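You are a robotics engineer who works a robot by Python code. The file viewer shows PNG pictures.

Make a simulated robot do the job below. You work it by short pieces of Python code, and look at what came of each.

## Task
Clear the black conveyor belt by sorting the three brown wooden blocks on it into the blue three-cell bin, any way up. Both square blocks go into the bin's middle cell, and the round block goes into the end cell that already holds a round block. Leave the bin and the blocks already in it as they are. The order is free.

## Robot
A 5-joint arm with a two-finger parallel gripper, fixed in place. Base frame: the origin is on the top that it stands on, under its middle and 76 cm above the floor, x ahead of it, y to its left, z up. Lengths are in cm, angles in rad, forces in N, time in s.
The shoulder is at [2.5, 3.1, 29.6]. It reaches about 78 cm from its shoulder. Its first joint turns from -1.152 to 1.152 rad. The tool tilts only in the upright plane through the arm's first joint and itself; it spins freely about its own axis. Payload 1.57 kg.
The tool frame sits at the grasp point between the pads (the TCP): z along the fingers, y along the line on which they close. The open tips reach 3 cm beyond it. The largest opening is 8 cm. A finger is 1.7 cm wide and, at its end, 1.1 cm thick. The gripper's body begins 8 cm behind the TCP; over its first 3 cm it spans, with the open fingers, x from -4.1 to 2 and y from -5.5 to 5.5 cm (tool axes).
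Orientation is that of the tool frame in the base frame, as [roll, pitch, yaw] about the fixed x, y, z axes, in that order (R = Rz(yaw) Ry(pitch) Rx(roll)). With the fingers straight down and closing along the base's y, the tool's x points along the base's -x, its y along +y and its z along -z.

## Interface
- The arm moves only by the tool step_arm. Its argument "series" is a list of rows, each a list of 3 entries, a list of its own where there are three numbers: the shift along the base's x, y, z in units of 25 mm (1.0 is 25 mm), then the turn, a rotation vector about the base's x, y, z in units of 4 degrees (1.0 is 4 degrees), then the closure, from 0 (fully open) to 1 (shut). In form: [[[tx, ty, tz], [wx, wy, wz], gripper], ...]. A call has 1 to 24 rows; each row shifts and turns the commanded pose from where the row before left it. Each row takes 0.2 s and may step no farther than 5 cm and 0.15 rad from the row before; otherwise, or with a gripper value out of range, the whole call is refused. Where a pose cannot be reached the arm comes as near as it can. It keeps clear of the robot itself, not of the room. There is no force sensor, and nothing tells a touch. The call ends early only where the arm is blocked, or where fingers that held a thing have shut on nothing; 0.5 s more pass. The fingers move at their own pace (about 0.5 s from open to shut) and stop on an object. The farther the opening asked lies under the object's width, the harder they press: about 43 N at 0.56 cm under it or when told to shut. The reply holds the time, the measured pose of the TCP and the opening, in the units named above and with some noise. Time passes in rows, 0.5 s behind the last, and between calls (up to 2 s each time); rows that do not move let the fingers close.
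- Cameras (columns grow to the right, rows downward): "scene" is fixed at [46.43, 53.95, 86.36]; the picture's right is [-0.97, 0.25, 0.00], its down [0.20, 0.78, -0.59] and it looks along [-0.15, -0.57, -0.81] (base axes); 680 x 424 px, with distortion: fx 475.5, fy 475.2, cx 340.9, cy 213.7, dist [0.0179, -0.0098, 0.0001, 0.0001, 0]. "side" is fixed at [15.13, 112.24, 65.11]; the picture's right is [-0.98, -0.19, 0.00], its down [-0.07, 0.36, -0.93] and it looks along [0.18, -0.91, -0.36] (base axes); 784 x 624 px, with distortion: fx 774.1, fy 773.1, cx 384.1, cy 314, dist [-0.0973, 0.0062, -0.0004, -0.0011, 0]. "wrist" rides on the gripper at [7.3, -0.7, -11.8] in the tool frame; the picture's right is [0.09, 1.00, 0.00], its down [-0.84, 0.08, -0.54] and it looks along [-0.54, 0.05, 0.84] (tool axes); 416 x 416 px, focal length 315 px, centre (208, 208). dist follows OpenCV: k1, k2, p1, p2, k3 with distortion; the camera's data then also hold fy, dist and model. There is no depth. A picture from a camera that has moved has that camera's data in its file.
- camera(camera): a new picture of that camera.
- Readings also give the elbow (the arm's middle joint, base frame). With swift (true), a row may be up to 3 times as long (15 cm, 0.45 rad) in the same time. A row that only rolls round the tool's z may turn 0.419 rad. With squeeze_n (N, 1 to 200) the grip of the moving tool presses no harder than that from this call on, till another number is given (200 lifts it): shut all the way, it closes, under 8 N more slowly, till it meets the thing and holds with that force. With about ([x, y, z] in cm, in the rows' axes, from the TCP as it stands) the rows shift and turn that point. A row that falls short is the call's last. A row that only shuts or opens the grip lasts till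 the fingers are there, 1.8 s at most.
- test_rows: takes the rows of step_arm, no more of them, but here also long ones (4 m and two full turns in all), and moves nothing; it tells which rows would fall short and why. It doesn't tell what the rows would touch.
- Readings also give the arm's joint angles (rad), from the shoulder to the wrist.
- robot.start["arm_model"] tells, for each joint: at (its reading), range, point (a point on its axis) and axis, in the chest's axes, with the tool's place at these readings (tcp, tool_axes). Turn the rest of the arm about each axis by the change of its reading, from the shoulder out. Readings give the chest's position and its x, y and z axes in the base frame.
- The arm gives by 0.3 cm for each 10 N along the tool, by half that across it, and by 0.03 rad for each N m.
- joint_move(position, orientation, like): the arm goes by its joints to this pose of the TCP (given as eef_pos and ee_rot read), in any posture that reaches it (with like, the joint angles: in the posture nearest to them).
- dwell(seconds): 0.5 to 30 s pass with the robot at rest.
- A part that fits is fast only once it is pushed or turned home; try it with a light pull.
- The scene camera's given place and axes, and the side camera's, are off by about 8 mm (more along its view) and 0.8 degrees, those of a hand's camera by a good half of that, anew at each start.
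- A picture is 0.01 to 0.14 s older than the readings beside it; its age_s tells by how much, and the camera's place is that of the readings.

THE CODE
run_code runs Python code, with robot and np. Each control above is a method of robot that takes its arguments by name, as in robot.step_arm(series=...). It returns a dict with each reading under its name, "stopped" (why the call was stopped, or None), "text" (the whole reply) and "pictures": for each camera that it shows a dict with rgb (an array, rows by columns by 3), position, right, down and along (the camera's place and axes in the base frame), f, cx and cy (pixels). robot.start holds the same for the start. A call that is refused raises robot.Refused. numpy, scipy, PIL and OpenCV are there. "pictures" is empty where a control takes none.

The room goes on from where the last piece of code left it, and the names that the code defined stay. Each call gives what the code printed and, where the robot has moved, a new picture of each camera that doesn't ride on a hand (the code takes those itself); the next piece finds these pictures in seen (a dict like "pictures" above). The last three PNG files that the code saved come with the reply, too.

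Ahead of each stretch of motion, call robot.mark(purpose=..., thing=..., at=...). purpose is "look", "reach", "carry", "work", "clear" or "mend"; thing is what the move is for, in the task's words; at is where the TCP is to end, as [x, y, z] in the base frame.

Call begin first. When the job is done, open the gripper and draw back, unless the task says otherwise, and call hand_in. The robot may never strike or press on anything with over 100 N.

Request:
begin()

```text
The code runs in /workdir/runs/start0.
clock: 0.0
eef_pos: [21.3, 26.78, 45.82]
ee_rot: [3.141, 0.001, 3.141]
gripper_width: 8.0
joint angles: [-0.901, -0.003, 0.0, 1.248, 0.0, 1.899, 0.901]
elbow: [4.07, 4.8, 55.23]
chest position: [0.05, 0.01, 29.6]
chest axes: [[1.0, 0.0002, 0.0], [-0.0002, 1.0, 0.0], [0.0, 0.0, 1.0]]
at 0 s; pictures: scene, side
```

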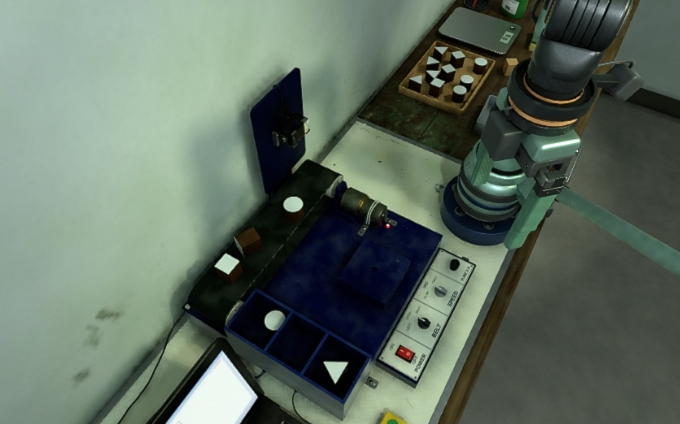

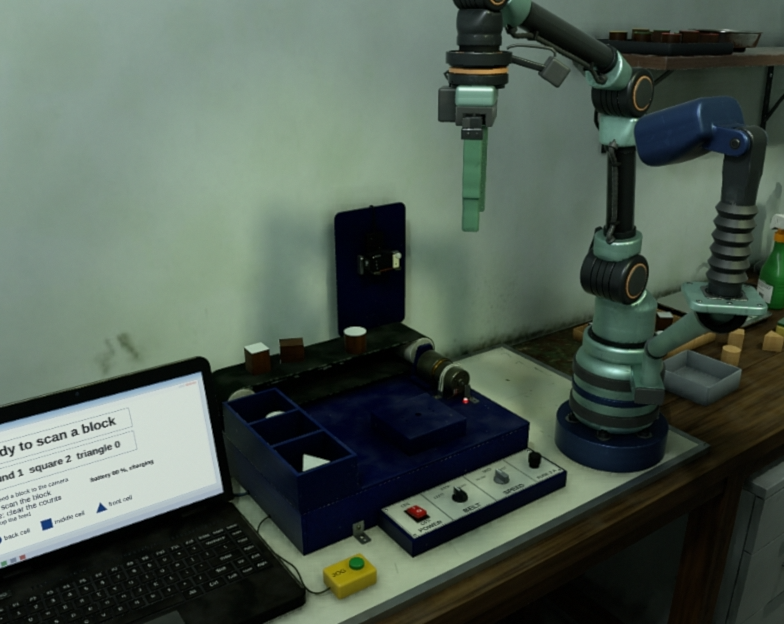

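```python
import cv2, json
from PIL import Image
print({k:v for k,v in robot.start.items() if k not in('pictures',)})
P={}
for c in ['scene','side','wrist']:
    r=robot.camera(camera=c)
    P[c]=r['pictures'][c]
    print(c,{k:v for k,v in P[c].items() if k!='rgb'})
def crop(p,box,s,name,gamma=0.6):
    im=p['rgb'][box[1]:box[3],box[0]:box[2]].astype(float)/255
    im=(im**gamma*255).astype(np.uint8)
    im=cv2.resize(im,None,fx=s,fy=s,interpolation=cv2.INTER_CUBIC)
    Image.fromarray(im).save(name)
crop(P['scene'],(170,140,420,424),4,'a.png')
crop(P['side'],(200,300,440,560),4,'b.png')
crop(P['wrist'],(0,0,416,416),2,'c.png')
```

```text
{'stopped': None, 'text': 'clock: 0.0\neef_pos: [21.3, 26.78, 45.82]\nee_rot: [3.141, 0.001, 3.141]\ngripper_width: 8.0\njoint angles: [-0.901, -0.003, 0.0, 1.248, 0.0, 1.899, 0.901]\nelbow: [4.07, 4.8, 55.23]\nchest position: [0.05, 0.01, 29.6]\nchest axes: [[1.0, 0.0002, 0.0], [-0.0002, 1.0, 0.0], [0.0, 0.0, 1.0]]', 'clock': 0.0, 'eef_pos': [21.3, 26.78, 45.82], 'ee_rot': [3.141, 0.001, 3.141], 'gripper_width': 8.0, 'joint angles': [-0.901, -0.003, 0.0, 1.248, 0.0, 1.899, 0.901], 'elbow': [4.07, 4.8, 55.23], 'chest position': [0.05, 0.01, 29.6], 'chest axes': [[1.0, 0.0002, 0.0], [-0.0002, 1.0, 0.0], [0.0, 0.0, 1.0]], 'arm_model': {'at': [-0.90024, -0.00419, 0.0, 1.24756, 0.0, 1.89839, 0.89989], 'range': [[-1.11701, 1.11701], [-1.46608, 2.05949], [0.0, 0.0], [0.03491, 2.56563], [0.0, 0.0], [-1.8675, 2.16421], [-3.00197, 3.00197]], 'point': [[0.0, 0.0, -10.6], [2.49, 3.13, 0.0], [2.47, 3.11, 7.73], [3.9, 4.92, 25.77], [9.12, 11.5, 31.14], [21.22, 26.75, 37.75], [21.22, 26.75, 31.75]], 'axis': [[0.0, 0.0, -1.0], [-0.7835, 0.6214, 0.0], [0.0, 0.0, 0.0], [-0.7835, 0.6214, 0.0], [0.0, 0.0, 0.0], [-0.7835, 0.6214, 0.0], [-0.0001, -0.0002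, -1.0]], 'slides': [False, False, False, False, False, False, False], 'tcp': [21.22, 26.75, 16.25], 'tool_axes': [[-1.0, -0.0003, 0.0001], [-0.0003, 1.0, -0.0002], [-0.0001, -0.0002, -1.0]]}}
scene {'position': array([46.43, 53.95, 86.36]), 'right': array([-0.9681,  0.2506,  0.    ]), 'down': array([ 0.2028,  0.7832, -0.5877]), 'along': array([-0.1473, -0.569 , -0.8091]), 'f': 475.5, 'cx': 340.9, 'cy': 213.7, 'fy': 475.2, 'dist': array([ 0.0179, -0.0098,  0.0001,  0.0001,  0.    ]), 'model': 'radial', 'age_s': 0.032}
side {'position': array([ 15.13, 112.24,  65.11]), 'right': array([-0.9812, -0.1932,  0.    ]), 'down': array([-0.0703,  0.3572, -0.9314]), 'along': array([ 0.1799, -0.9138, -0.3641]), 'f': 774.1, 'cx': 384.1, 'cy': 314.0, 'fy': 773.1, 'dist': array([-0.0973,  0.0062, -0.0004, -0.0011,  0.    ]), 'model': 'radial', 'age_s': 0.047}
wrist {'position': array([13.97, 26.01, 57.45]), 'right': array([-9.160e-02,  9.958e-01,  1.000e-04]), 'down': array([0.8376, 0.077 , 0.5407]), 'along': array([ 0.5385,  0.0495, -0.8411]), 'f': 315.3, 'cx': 208.0, 'cy': 208.0, 'age_s': 0.045}
at 0 s; pictures: a.png, b.png, c.png
```

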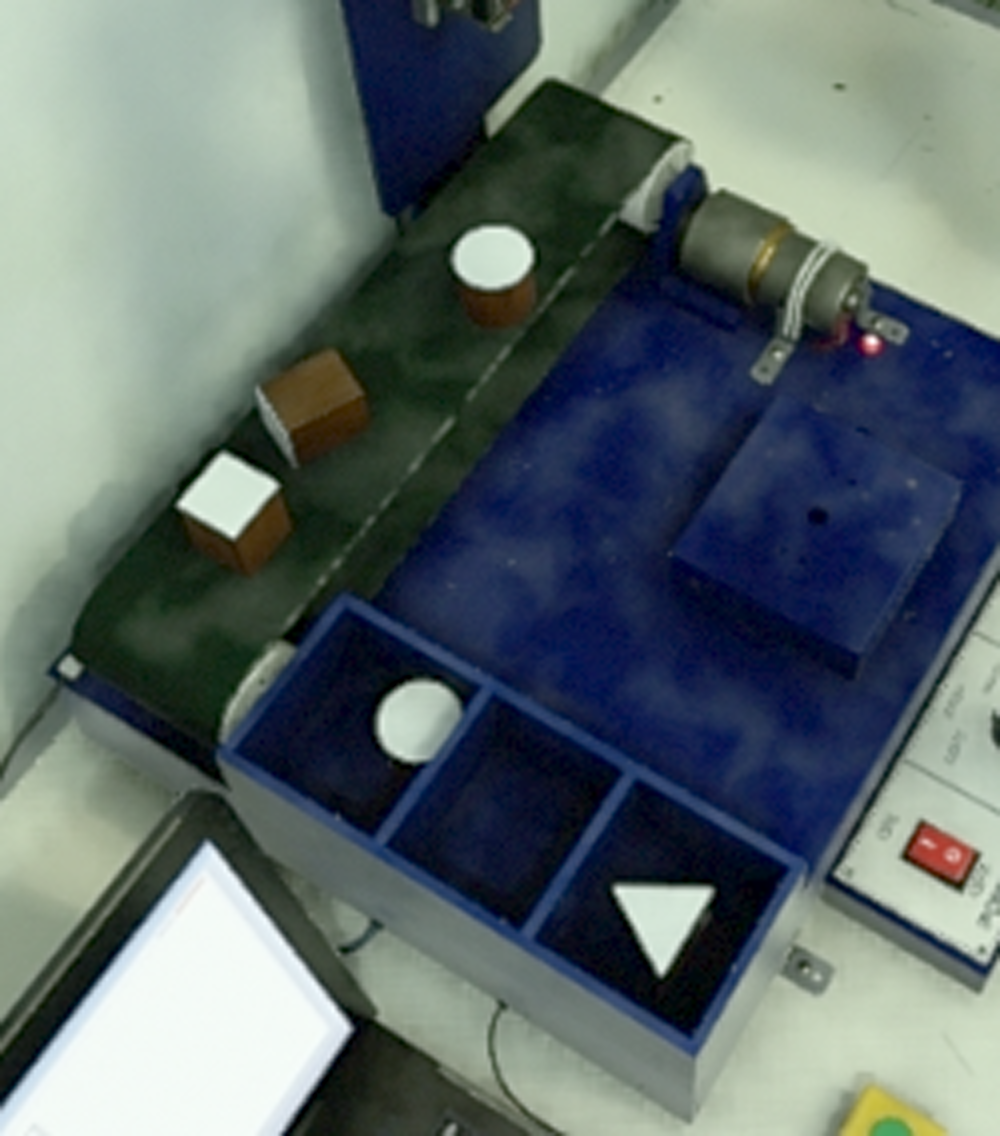

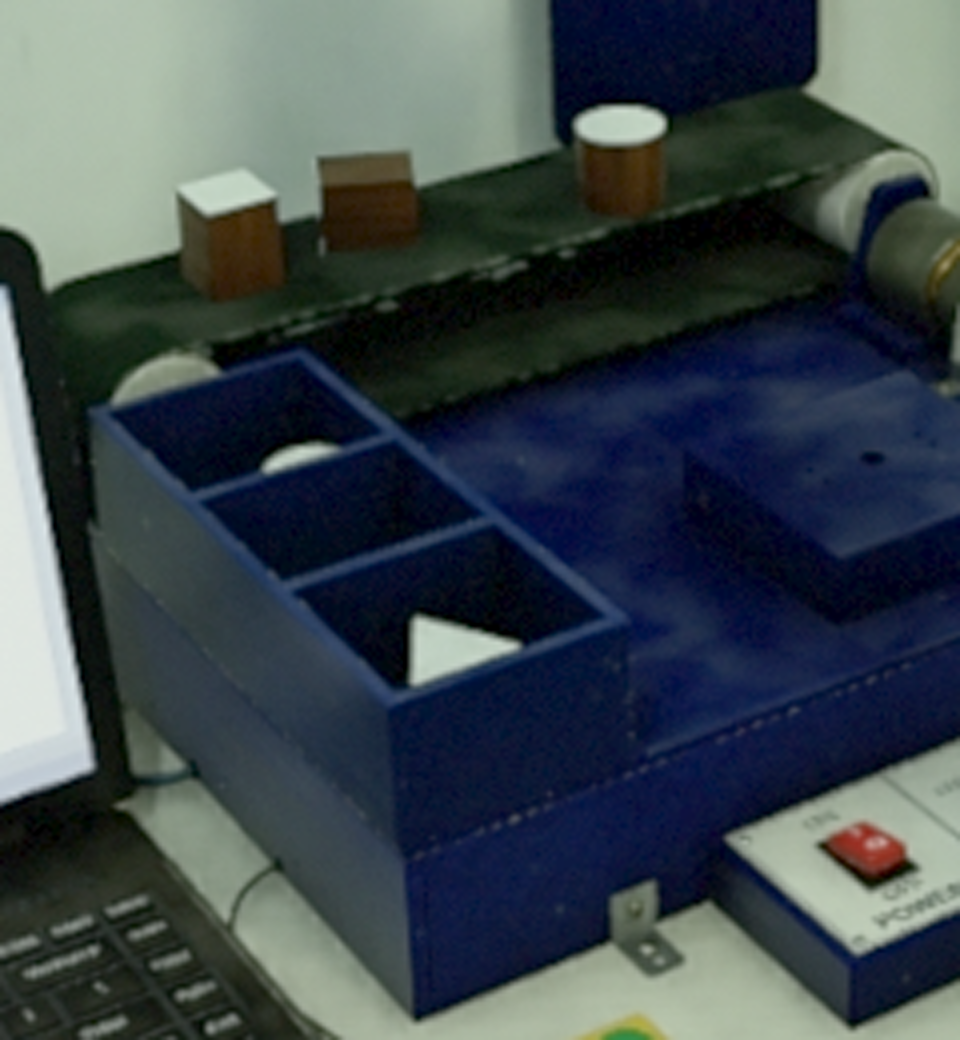

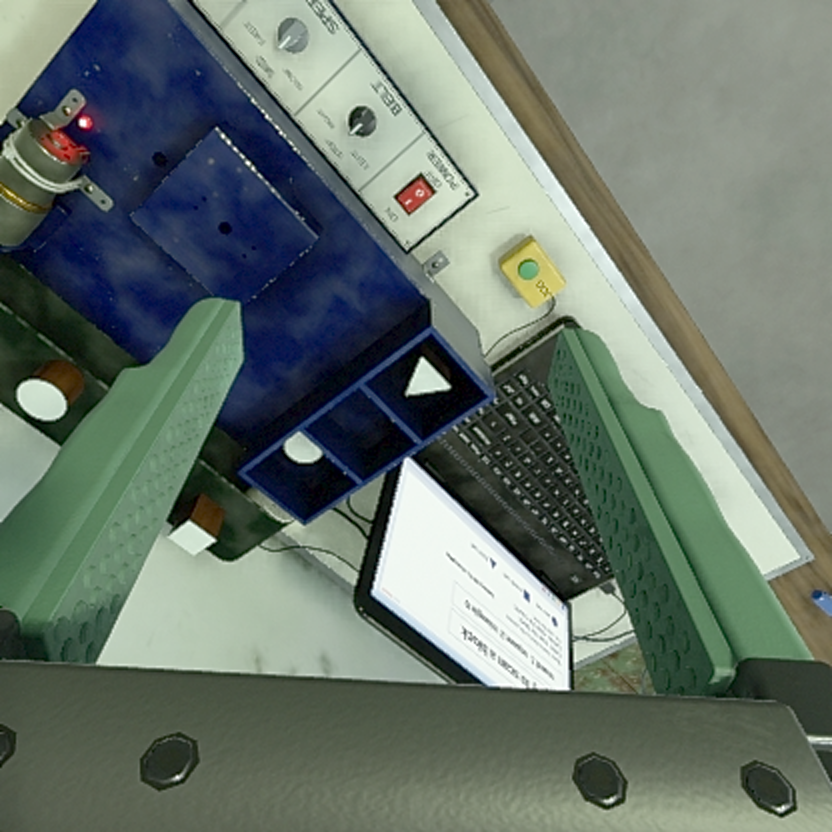

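```python
def avg(c,n=8):
    ims=[]
    for i in range(n):
        p=robot.camera(camera=c)['pictures'][c]
        ims.append(p['rgb'].astype(float))
    p=dict(p); p['rgb']=np.mean(ims,0); return p
P={c:avg(c) for c in ['scene','side','wrist']}
P0=dict(P)
def crop(p,box,s,name,gamma=0.6,grid=10,pts=None):
    im=p['rgb'][box[1]:box[3],box[0]:box[2]].astype(float)/255
    im=(np.clip(im,0,1)**gamma*255).astype(np.uint8)
    im=cv2.resize(im,None,fx=s,fy=s,interpolation=cv2.INTER_CUBIC).copy()
    if grid:
        for x in range((box[0]//grid+1)*grid,box[2],grid):
            X=int((x-box[0]+0.5)*s); cv2.line(im,(X,0),(X,8),(255,255,0),1); cv2.putText(im,str(x),(X-12,20),0,0.35,(255,255,0),1)
            for y in range((box[1]//grid+1)*grid,box[3],grid):
                Y=int((y-box[1]+0.5)*s); cv2.circle(im,(X,Y),1,(255,255,0),-1)
        for y in range((box[1]//grid+1)*grid,box[3],grid):
            Y=int((y-box[1]+0.5)*s); cv2.line(im,(0,Y),(8,Y),(255,255,0),1); cv2.putText(im,str(y),(10,Y+4),0,0.35,(255,255,0),1)
    if pts is not None:
        for u,v in pts:
            cv2.drawMarker(im,(int((u-box[0]+0.5)*s),int((v-box[1]+0.5)*s)),(255,0,0),cv2.MARKER_CROSS,9,1)
    Image.fromarray(im).save(name)
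crop(P['scene'],(205,185,315,295),9,'a.png')
crop(P['side'],(235,315,375,385),8,'b.png')
crop(P['wrist'],(0,150,260,290),4.5,'c.png')
print(robot.camera(camera='scene')['text'])
```

```text
taken
at 0 s; pictures: a.png, b.png, c.png
```

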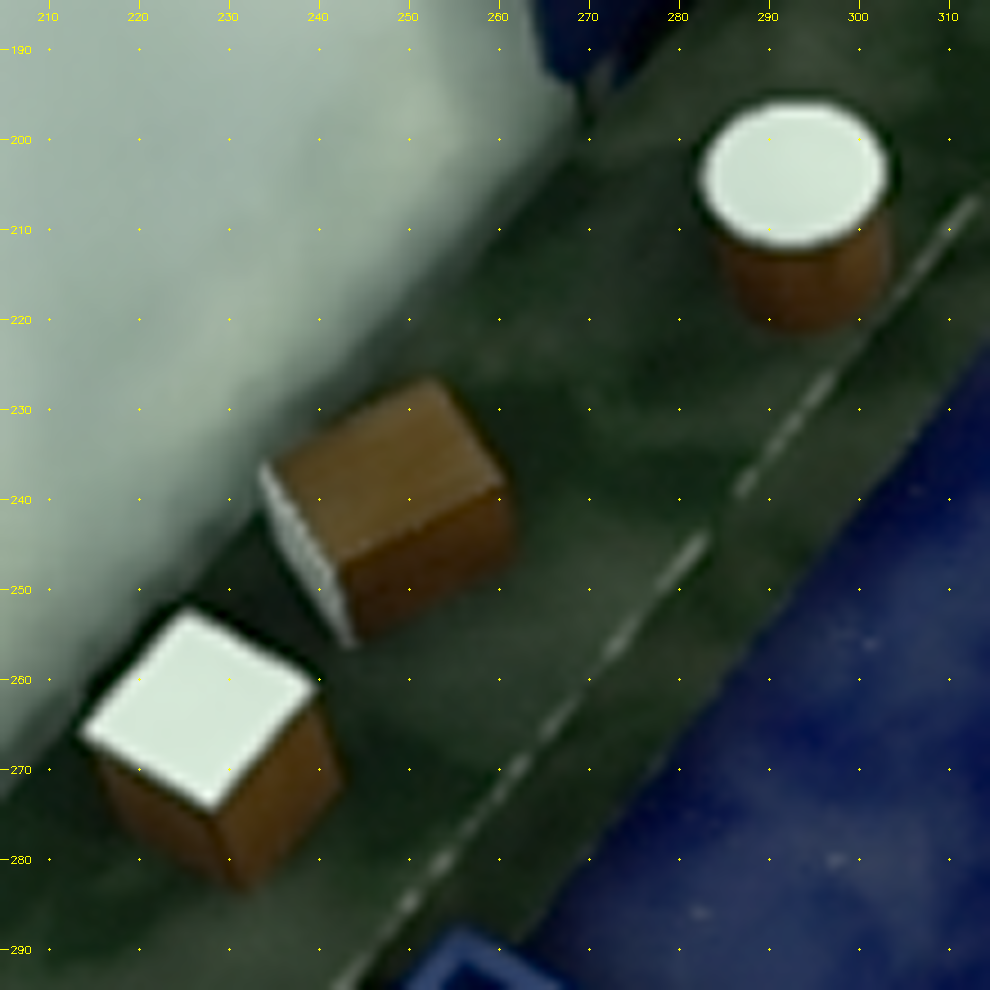

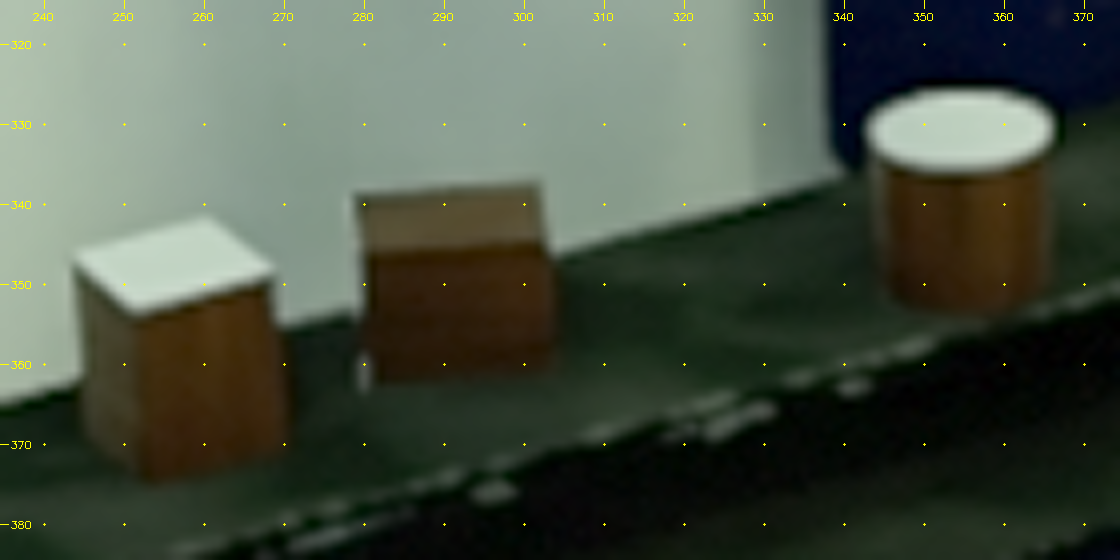

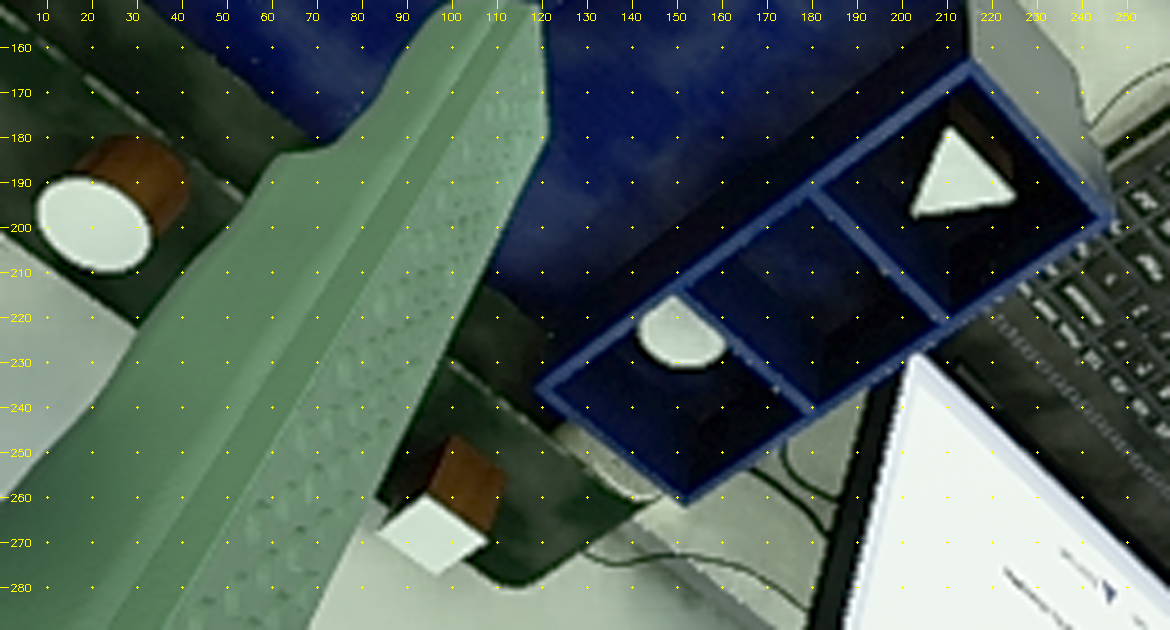

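```python
crop(P['scene'],(215,280,385,424),6.5,'a.png')
crop(P['side'],(212,378,372,562),6,'b.png')
crop(P['wrist'],(0,0,300,200),4,'c.png')
```

```text
at 0 s; pictures: a.png, b.png, c.png
```

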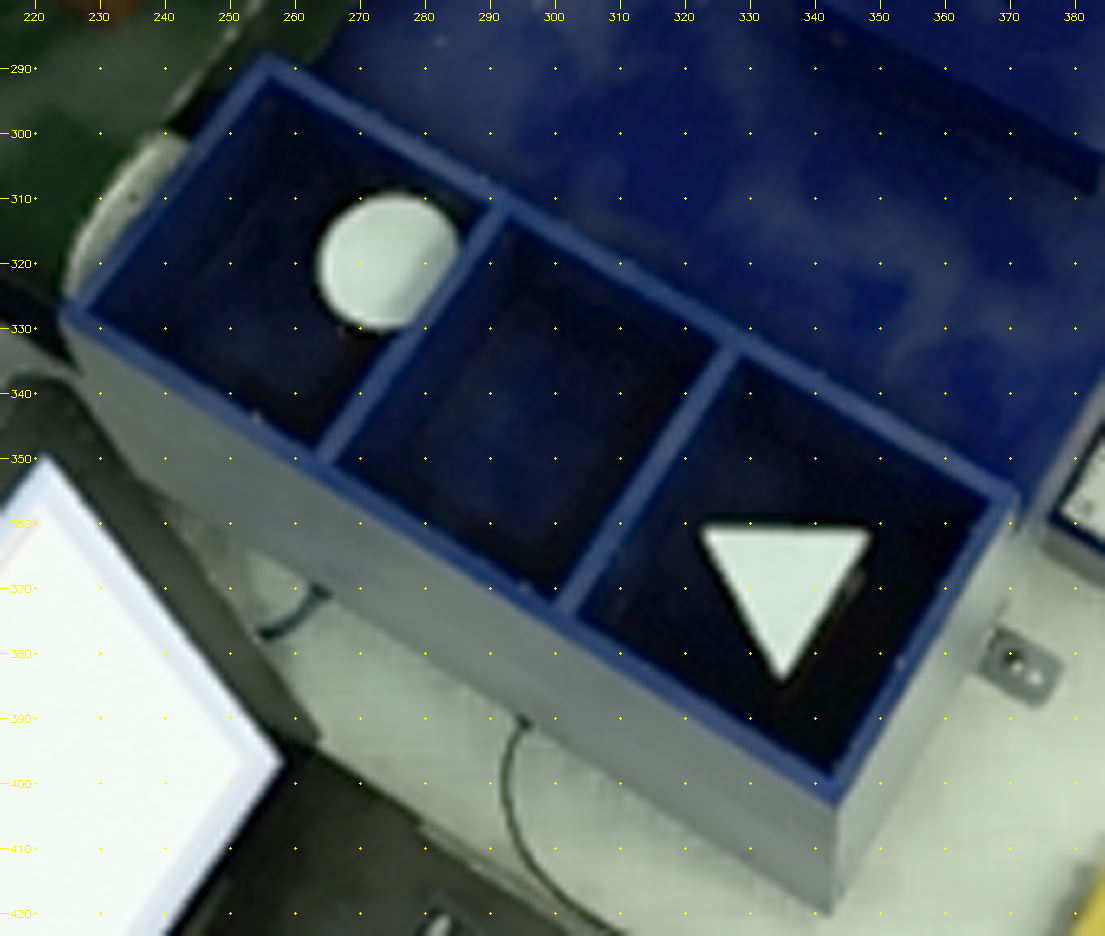

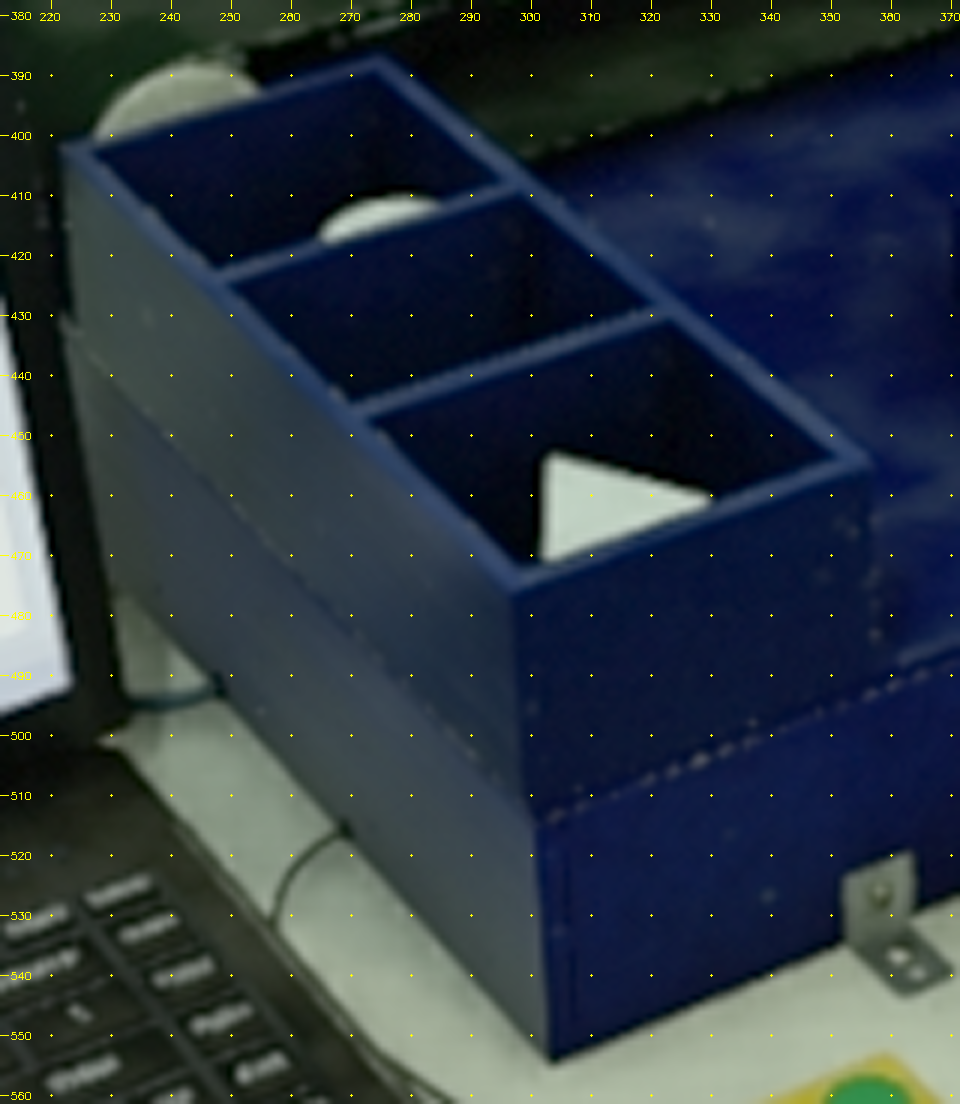

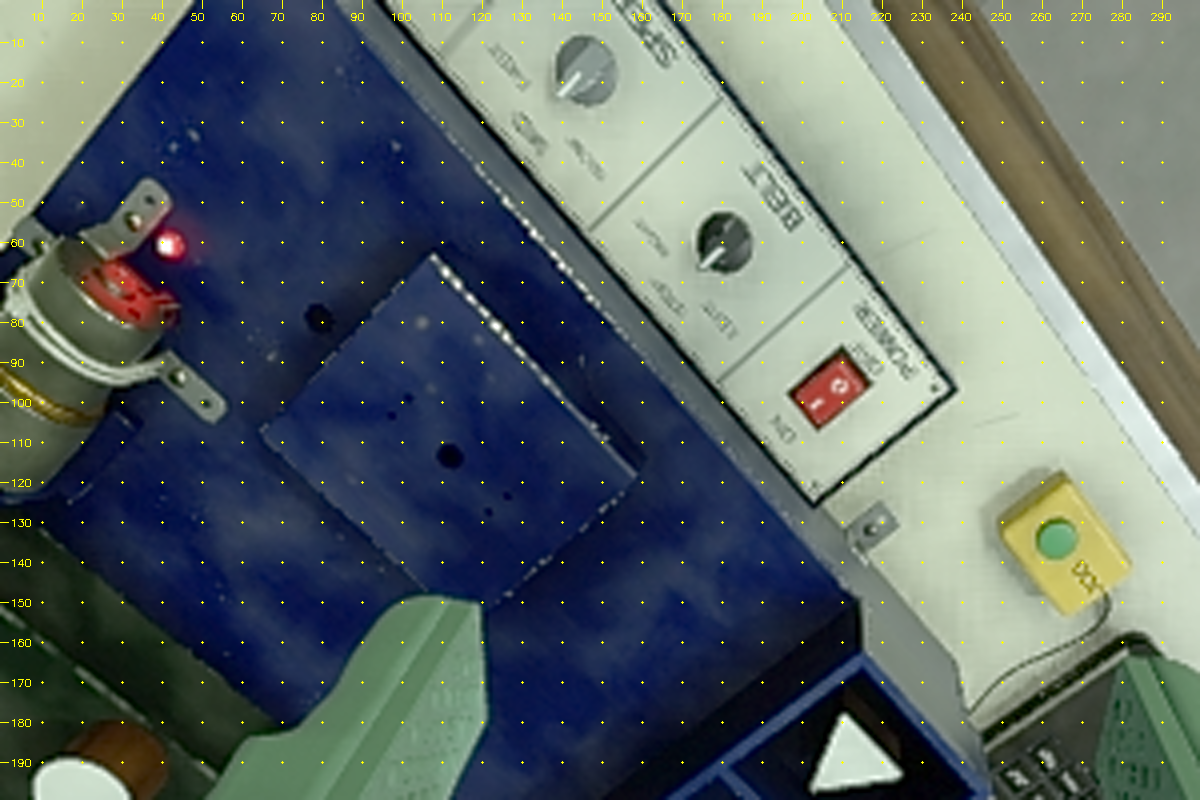

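```python
from scipy.optimize import least_squares
from scipy.spatial.transform import Rotation as Rot
def camR(p): 
    R=np.array([p['right'],p['down'],p['along']],float)
    U,S,V=np.linalg.svd(R); return U@V
def proj(p,X,d=None):
    X=np.atleast_2d(np.array(X,float)); R=camR(p); t=np.array(p['position'],float)
    Y=(X-t)@R.T
    if d is not None: Y=Rot.from_rotvec(d[3:]).apply(Y-d[:3])
    x=Y[:,0]/Y[:,2]; y=Y[:,1]/Y[:,2]
    if 'dist' in p:
        k1,k2,p1,p2,k3=p['dist']; r2=x*x+y*y; k=1+k1*r2+k2*r2**2+k3*r2**3
        x,y=x*k+2*p1*x*y+p2*(r2+2*x*x), y*k+p1*(r2+2*y*y)+2*p2*x*y
    return np.c_[p['f']*x+p['cx'],p.get('fy',p['f'])*y+p['cy']]
def ray(p,uv,d=None):
    K=np.array([[p['f'],0,p['cx']],[0,p.get('fy',p['f']),p['cy']],[0,0,1]])
    n=cv2.undistortPoints(np.array([[uv]],float),K,np.array(p.get('dist',np.zeros(5)),float))[0,0]
    v=np.array([n[0],n[1],1.]); R=camR(p); o=np.array(p['position'],float)
    if d is not None: v=Rot.from_rotvec(d[3:]).inv().apply(v); o=o+R.T@d[:3]
    v=R.T@v; return o,v/np.linalg.norm(v)
def onz(p,uv,z,d=None):
    o,v=ray(p,uv,d); return o+v*(z-o[2])/v[2]
def tri(rs):
    A=np.zeros((3,3));b=np.zeros(3)
    for o,v in rs:
        M=np.eye(3)-np.outer(v,v);A+=M;b+=M@o
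    return np.linalg.solve(A,b)
views={'scene':(P['scene'],'scene'),'side':(P['side'],'side'),'w0':(P['wrist'],'wrist')}
obs={
'A':dict(scene=(255.9,287.5),side=(275.2,386.0),w0=(118.3,236.3)),
'B':dict(scene=(223.7,327.8),side=(221.5,402.0),w0=(151.3,262.0)),
'C':dict(scene=(343.2,403.7),side=(297.0,476.0),w0=(247.5,198)),
'D':dict(scene=(371.3,355.5),side=(357.3,454.3),w0=(215,162.3)),
't1':dict(scene=(322.3,360.5),side=(302.8,452.5),w0=(202,197.7)),
't2':dict(scene=(348.8,361.5),side=(330.5,460.3),w0=(210.5,177.3)),
't3':dict(scene=(334.8,384.5),w0=(225.5,193.2)),
'R':dict(scene=(292.8,203.9),side=(354.6,330.6),w0=(20.4,199.3)),
's1a':dict(scene=(225.5,252.0),side=(260.3,341.5),w0=(83,268)),
's1b':dict(scene=(239.8,260.8),side=(269.0,348.5),w0=(94.3,259.3)),
's1c':dict(scene=(228.2,274.5),side=(251.5,353.8),w0=(108,269.3)),
's1d':dict(scene=(213.5,266.0),side=(243.7,347),w0=(96.5,277.5)),
's1cb':dict(scene=(231.3,284.3),side=(253,375)),
's1bb':dict(scene=(242.7,271),side=(270.8,370.5),w0=(100.5,246.3)),
's2a':dict(scene=(233.6,236.0),side=(278.8,338.8)),
's2b':dict(scene=(252.5,226.3),side=(302,337.3)),
's2c':dict(scene=(260.8,237.6),side=(303.3,344.6)),
's2d':dict(scene=(241.7,247.5),side=(280,346.5)),
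's2db':dict(scene=(243.7,256.7),side=(280,363.3)),
'led':dict(scene=(387.5,225.6),w0=(41.5,60.5),side=(466,401)),
'hole':dict(scene=(374.1,268.6),side=(417.7,414),w0=(111.7,113.3)),
'Cfoot':dict(scene=(342.3,420.3),side=(303.5,554.5)),
'Dbot':dict(side=(358.5,490),w0=(214,149)),
'scr':dict(scene=(370.7,381),side=(361.5,537),w0=(217.5,131.3)),
}
def BA(views,obs,extra=None,verbose=True):
    names=list(obs); cams=['scene','side','wrist']
    X0=np.array([tri([ray(views[v][0],uv) for v,uv in obs[n].items()]) for n in names])
    sig={'scene':np.array([.6,.6,1.0,.011,.011,.011]),'side':np.array([.6,.6,1.0,.011,.011,.011]),'wrist':np.array([.3,.3,.5,.006,.006,.006])}
    def f(x):
        D={c:x[6*i:6*i+6] for i,c in enumerate(cams)}; X=dict(zip(names,x[18:].reshape(-1,3)))
        r=[D[c]/sig[c] for c in cams]
        for n in names:
            for v,uv in obs[n].items():
                r.append((proj(views[v][0],X[n],D[views[v][1]])[0]-uv)/0.6)
        if extra: r+=extra(D,X)
        return np.concatenate([np.atleast_1d(a) for a in r])
    s=least_squares(f,np.r_[np.zeros(18),X0.ravel()],loss='soft_l1',f_scale=2)
    D={c:s.x[6*i:6*i+6] for i,c in enumerate(cams)}; X=dict(zip(names,s.x[18:].reshape(-1,3)))
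    if verbose:
        for c in cams: print(c,D[c][:3].round(2),np.degrees(D[c][3:]).round(2))
        for n,x0 in zip(names,X0):
            print(n,X[n].round(2),x0.round(1),{v:(proj(views[v][0],X[n],D[views[v][1]])[0]-uv).round(1).tolist() for v,uv in obs[n].items()})
    return D,X
D,X=BA(views,obs)
crop(P['scene'],(430,100,680,300),4.5,'a.png')
crop(P['side'],(425,60,525,250),6,'b.png')
crop(P['side'],(310,190,440,350),6,'c.png')
```

```text
scene [-0.23 -0.27  0.02] [-0.16 -0.07  0.92]
side [0.1  0.23 0.2 ] [ 0.31 -0.16 -0.22]
wrist [ 0.07  0.   -0.07] [ 0.12  0.08 -0.03]
A [51.03 12.88 11.76] [51.1 13.1 12.3] {'scene': [-0.1, 0.0], 'side': [0.1, 0.0], 'w0': [-0.0, 0.1]}
B [57.23 18.84 11.46] [57.3 19.  11.8] {'scene': [-0.2, -0.1], 'side': [0.5, 0.3], 'w0': [0.1, 0.6]}
C [40.89 35.23 11.52] [41.1 35.3 11.9] {'scene': [0.1, 0.0], 'side': [-0.0, -0.0], 'w0': [-0.0, -0.0]}
D [34.73 29.09 11.6 ] [34.9 29.3 12. ] {'scene': [-0.0, -0.4], 'side': [-0.3, 0.0], 'w0': [0.3, -0.3]}
t1 [42.46 27.56 10.03] [42.6 27.7 10.4] {'scene': [0.0, 0.0], 'side': [0.1, 0.0], 'w0': [-0.0, 0.1]}
t2 [38.34 28.7  10.01] [38.5 28.9 10.4] {'scene': [-0.2, -0.1], 'side': [0.3, 0.1], 'w0': [0.1, 0.2]}
t3 [41.35 31.62  9.66] [41.7 31.7  8.7] {'scene': [-0.1, -0.1], 'w0': [0.1, -0.1]}
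R [41.73 -0.48 15.99] [41.7  0.2 16.8] {'scene': [0.1, -0.1], 'side': [0.1, 0.2], 'w0': [-0.0, 0.2]}
s1a [54.91  7.56 16.5 ] [54.9  7.9 17. ] {'scene': [-0.2, 0.4], 'side': [0.3, -0.1], 'w0': [-0.1, 0.1]}
s1b [52.74  9.77 16.44] [52.7 10.1 16.9] {'scene': [-0.2, 0.0], 'side': [0.3, 0.1], 'w0': [0.1, 0.2]}
s1c [54.87 11.92 16.37] [54.9 12.2 16.8] {'scene': [0.1, -0.0], 'side': [-0.2, -0.1], 'w0': [-0.0, -0.2]}
s1d [57.05  9.68 16.35] [57.   9.9 16.8] {'scene': [0.4, -0.2], 'side': [-0.8, -0.3], 'w0': [-0.0, -0.5]}
s1cb [54.96 11.75 12.69] [54.9 12.7 14. ] {'scene': [0.2, -0.2], 'side': [-0.2, 0.1]}
s1bb [52.77  9.74 12.76] [52.8 10.  13.3] {'scene': [0.1, 0.4], 'side': [-0.2, -0.3], 'w0': [-0.2, -0.3]}
s2a [53.25  3.8  15.47] [53.1  5.1 17. ] {'scene': [0.1, -0.1], 'side': [-0.1, 0.0]}
s2b [49.73  2.5  15.48] [49.7  4.  17. ] {'scene': [-0.1, 0.1], 'side': [0.1, -0.0]}
s2c [48.65  5.33 15.52] [48.6  6.7 17. ] {'scene': [-0.2, 0.2], 'side': [0.3, -0.1]}
s2d [52.15  6.51 15.4 ] [52.1  7.8 16.8] {'scene': [0.0, -0.0], 'side': [-0.0, 0.0]}
s2db [52.26  6.65 12.55] [52.2  7.9 14. ] {'scene': [-0.0, 0.0], 'side': [0.0, -0.0]}
led [23.13  2.03  6.25] [23.3  2.9  7.3] {'scene': [0.2, -0.3], 'w0': [0.1, -0.2], 'side': [-0.3, 0.1]}
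hole [29.29 12.6   9.02] [29.4 13.1  9.8] {'scene': [-0.0, -0.1], 'side': [0.2, 0.1], 'w0': [0.0, 0.3]}
Cfoot [40.76 34.79 -0.85] [41.1 35.3  0.3] {'scene': [0.0, -0.0], 'side': [-0.0, 0.0]}
Dbot [34.7  28.97  6.08] [34.7 28.9  6.7] {'side': [-0.4, -0.2], 'w0': [0.1, -0.6]}
scr [34.16 29.59 -1.02] [34.3 29.8 -0.5] {'scene': [0.1, 0.5], 'side': [0.4, -0.0], 'w0': [-0.5, 0.5]}
at 0 s; pictures: a.png, b.png, c.png
```

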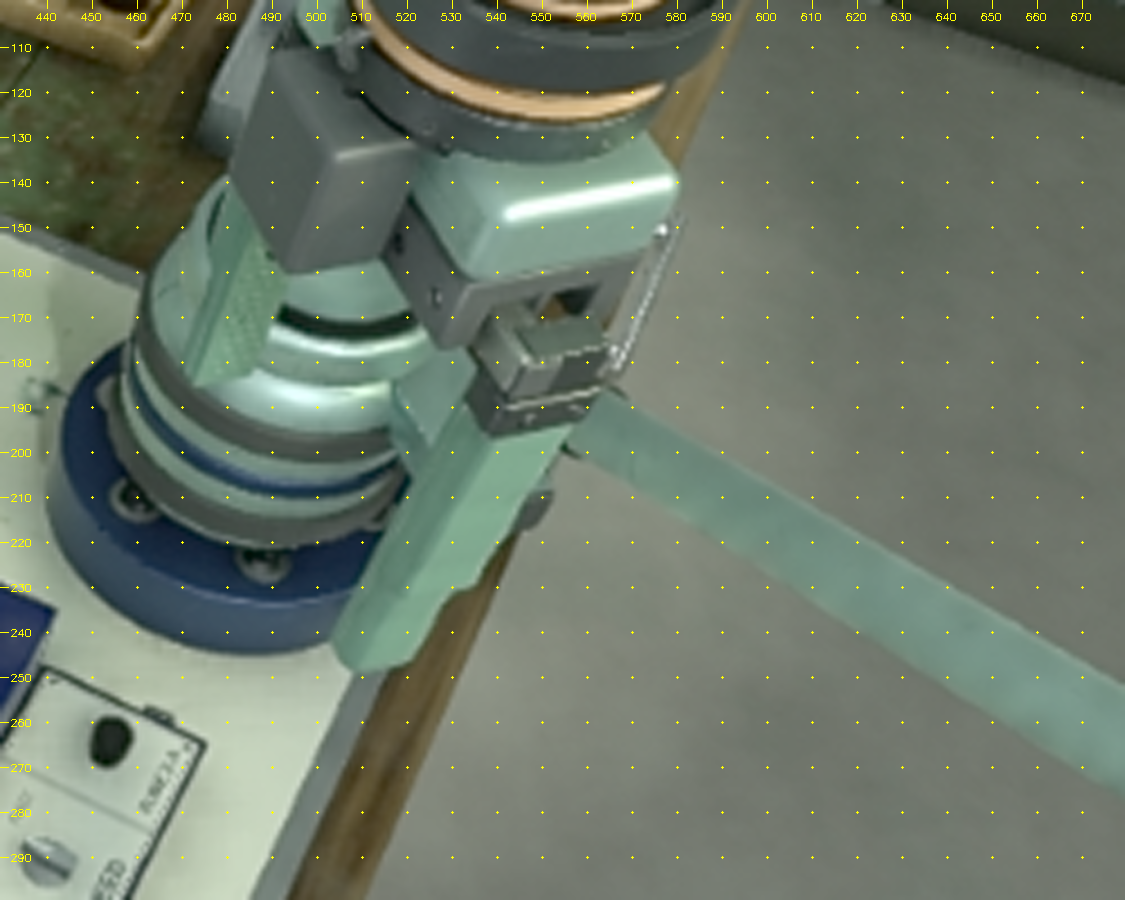

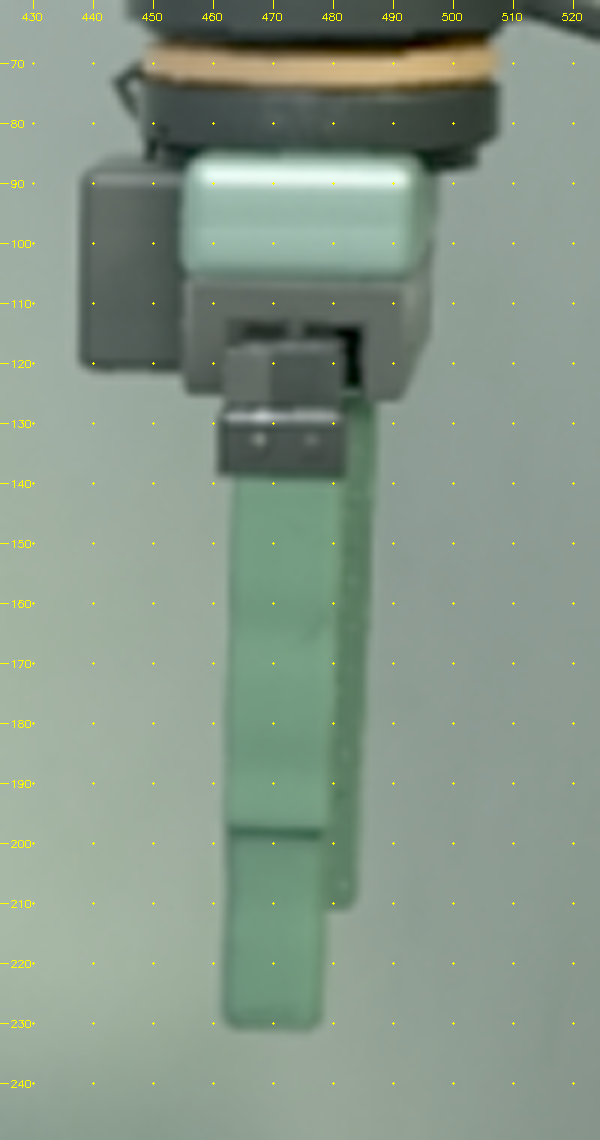

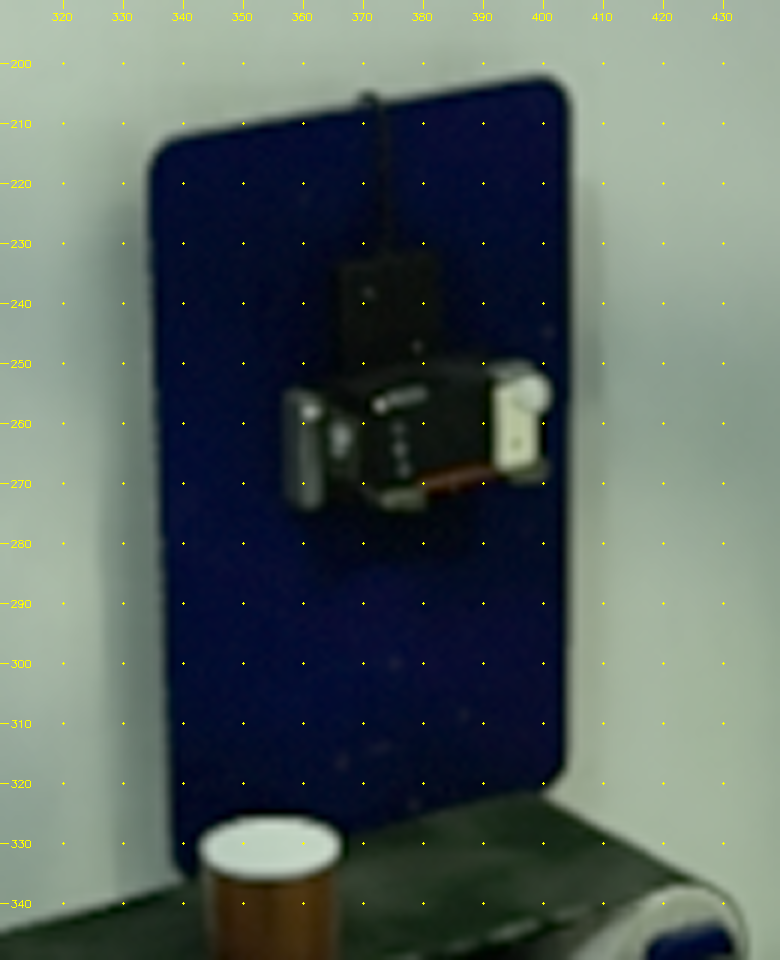

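```python
crop(P['scene'],(235,55,345,215),7,'a.png',gamma=0.5)
T=np.array([21.3,26.78,45.82])
tips=[T+[sx*.85,sy*y,-3] for sx in(-1,1) for sy in (-1,1) for y in (4,5.1)]
def two(a,b,n):
    A=Image.open(a);B=Image.open(b);im=Image.new('RGB',(A.width+B.width,max(A.height,B.height)));im.paste(A,(0,0));im.paste(B,(A.width,0));im.save(n)
crop(P['scene'],(460,160,540,260),8,'/tmp/b1.png',pts=proj(P['scene'],tips,D['scene']))
crop(P['side'],(450,180,500,245),10,'/tmp/b2.png',pts=proj(P['side'],tips,D['side']))
two('/tmp/b1.png','/tmp/b2.png','b.png')
crop(P['wrist'],(70,130,330,220),5,'c.png',pts=proj(P['wrist'],tips,D['wrist']))
```

```text
at 0 s; pictures: b2.png, b.png, c.png
```

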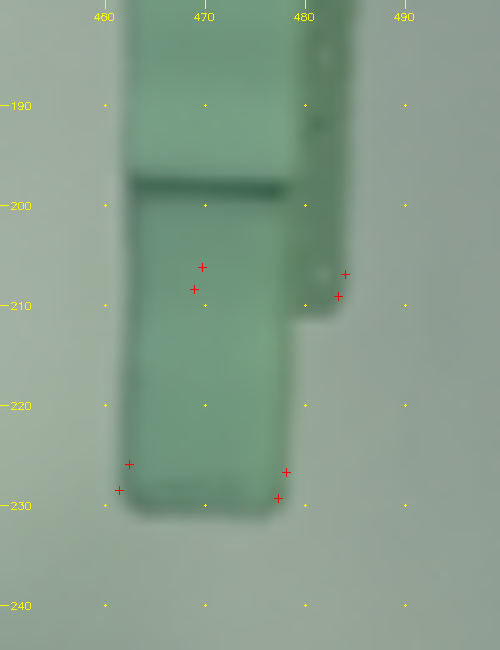

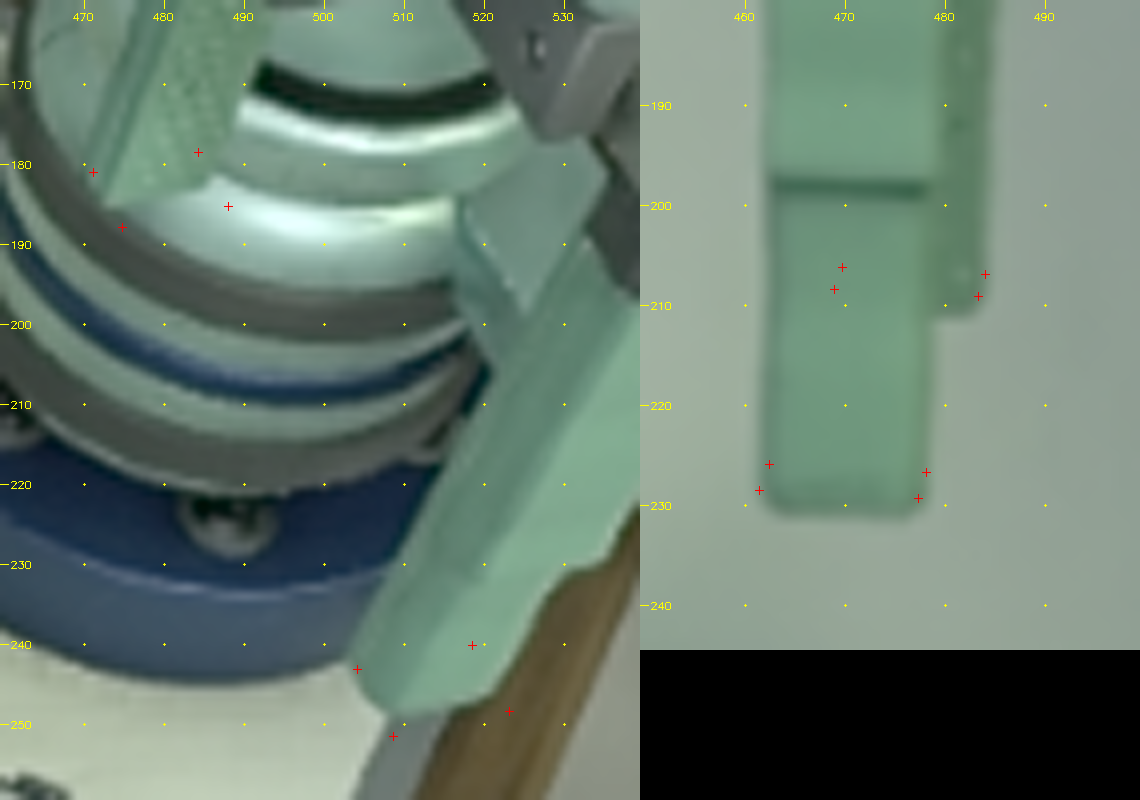

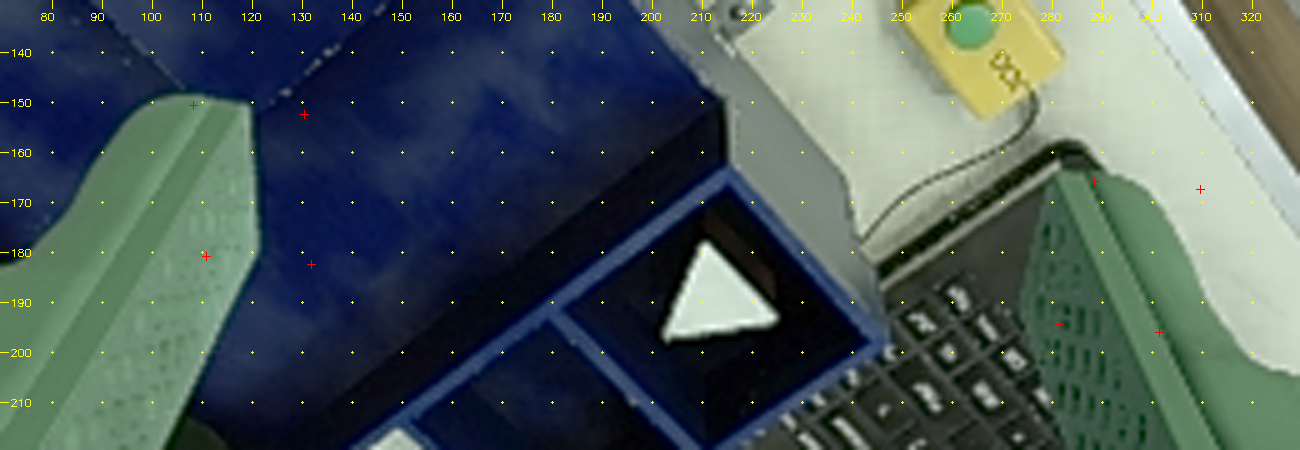

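```python
tipobs=[('w0',T+[-.85,-4,-3],(119.8,150.3),1.5),('w0',T+[.85,-4,-3],(121.8,180.5),1.5),('w0',T+[-.85,4,-3],(281,163.8),1.5),('w0',T+[.85,4,-3],(273.3,192),1.5),
('scene',T+[.85,-4,-3],(472.7,185.5),1.2),('scene',T+[-.85,-4,-3],(485.7,183),1.2),('scene',T+[0,5.0,-3],(514.5,248),1.5),
('side',T+[0,5.0,-3],(469.7,231),1.2),('side',T+[-.85,-4,-3],(483.7,211.3),1.2)]
def extra(D,X):
    r=[]
    for v,x,uv,s in tipobs: r.append((proj(views[v][0],x,D[views[v][1]])[0]-uv)/s)
    for g in (['A','B','C','D'],['t1','t2','t3'],['s1a','s1b','s1c','s1d'],['s2a','s2b','s2c','s2d'],['s1cb','s1bb','s2db']):
        z=np.array([X[k][2] for k in g]); r.append((z-z.mean())/0.04)
    r.append((X['Cfoot'][2]-0.1)/0.3)
    return r
D,X=BA(views,obs,extra)
crop(P['scene'],(235,55,345,215),7,'a.png',gamma=0.5)
```

```text
scene [ 0.04 -0.18  0.45] [-0.02 -0.15  0.94]
side [ 0.12 -0.26  0.9 ] [ 0.45 -0.18 -0.25]
wrist [0.5  0.06 0.06] [ 0.26 -0.03 -0.12]
A [50.63 13.56 12.35] [51.1 13.1 12.3] {'scene': [-0.3, 0.1], 'side': [0.1, 0.6], 'w0': [-0.3, -0.2]}
B [56.66 19.56 12.32] [57.3 19.  11.8] {'scene': [-0.1, -0.0], 'side': [0.6, -0.1], 'w0': [0.3, 0.8]}
C [40.61 35.63 12.33] [41.1 35.3 11.9] {'scene': [0.1, 0.0], 'side': [-0.0, -0.2], 'w0': [0.1, 0.1]}
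D [34.55 29.57 12.34] [34.9 29.3 12. ] {'scene': [-0.0, -0.4], 'side': [-0.3, 0.1], 'w0': [0.2, -0.3]}
t1 [42.16 28.07 10.77] [42.6 27.7 10.4] {'scene': [-0.1, 0.0], 'side': [0.1, 0.2], 'w0': [-0.1, 0.0]}
t2 [38.11 29.19 10.76] [38.5 28.9 10.4] {'scene': [-0.3, -0.1], 'side': [0.2, 0.2], 'w0': [0.1, 0.1]}
t3 [41.02 32.11 10.75] [41.7 31.7  8.7] {'scene': [0.3, -0.5], 'w0': [0.4, 0.6]}
R [41.41  0.51 16.63] [41.7  0.2 16.8] {'scene': [0.1, -0.1], 'side': [0.1, 0.3], 'w0': [-0.0, 0.3]}
s1a [54.42  8.36 17.08] [54.9  7.9 17. ] {'scene': [-0.4, 0.3], 'side': [0.3, 0.3], 'w0': [-0.2, -0.0]}
s1b [52.27 10.56 17.08] [52.7 10.1 16.9] {'scene': [-0.2, 0.0], 'side': [0.4, 0.2], 'w0': [0.0, 0.2]}
s1c [54.35 12.71 17.07] [54.9 12.2 16.8] {'scene': [0.1, -0.0], 'side': [-0.1, -0.3], 'w0': [0.1, -0.1]}
s1d [56.48 10.52 17.07] [57.   9.9 16.8] {'scene': [0.4, -0.2], 'side': [-0.7, -0.5], 'w0': [0.1, -0.3]}
s1cb [54.45 12.54 13.41] [54.9 12.7 14. ] {'scene': [0.2, -0.2], 'side': [-0.2, 0.1]}
s1bb [52.31 10.52 13.42] [52.8 10.  13.3] {'scene': [-0.1, 0.4], 'side': [-0.2, -0.1], 'w0': [-0.3, -0.4]}
s2a [52.75  4.72 16.15] [53.1  5.1 17. ] {'scene': [0.1, -0.1], 'side': [-0.1, 0.0]}
s2b [49.3   3.45 16.15] [49.7  4.  17. ] {'scene': [-0.1, 0.1], 'side': [0.1, -0.0]}
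s2c [48.25  6.18 16.15] [48.6  6.7 17. ] {'scene': [-0.3, 0.1], 'side': [0.3, 0.1]}
s2d [51.67  7.44 16.14] [52.1  7.8 16.8] {'scene': [0.1, 0.1], 'side': [-0.0, -0.2]}
s2db [51.76  7.65 13.4 ] [52.2  7.9 14. ] {'scene': [0.1, 0.2], 'side': [-0.1, -0.4]}
led [23.13  3.03  7.08] [23.3  2.9  7.3] {'scene': [0.2, -0.2], 'w0': [0.0, -0.3], 'side': [-0.6, 0.0]}
hole [29.19 13.39  9.81] [29.4 13.1  9.8] {'scene': [0.1, -0.1], 'side': [0.1, 0.1], 'w0': [-0.0, 0.2]}
Cfoot [40.49 35.22  0.1 ] [41.1 35.3  0.3] {'scene': [-0.0, 0.0], 'side': [0.0, -0.0]}
Dbot [34.52 29.49  6.92] [34.7 28.9  6.7] {'side': [-0.4, -0.2], 'w0': [0.1, -0.7]}
scr [33.99 30.12 -0.07] [34.3 29.8 -0.5] {'scene': [0.1, 0.6], 'side': [0.3, -0.1], 'w0': [-0.5, 0.3]}
at 0 s; pictures: a.png
```

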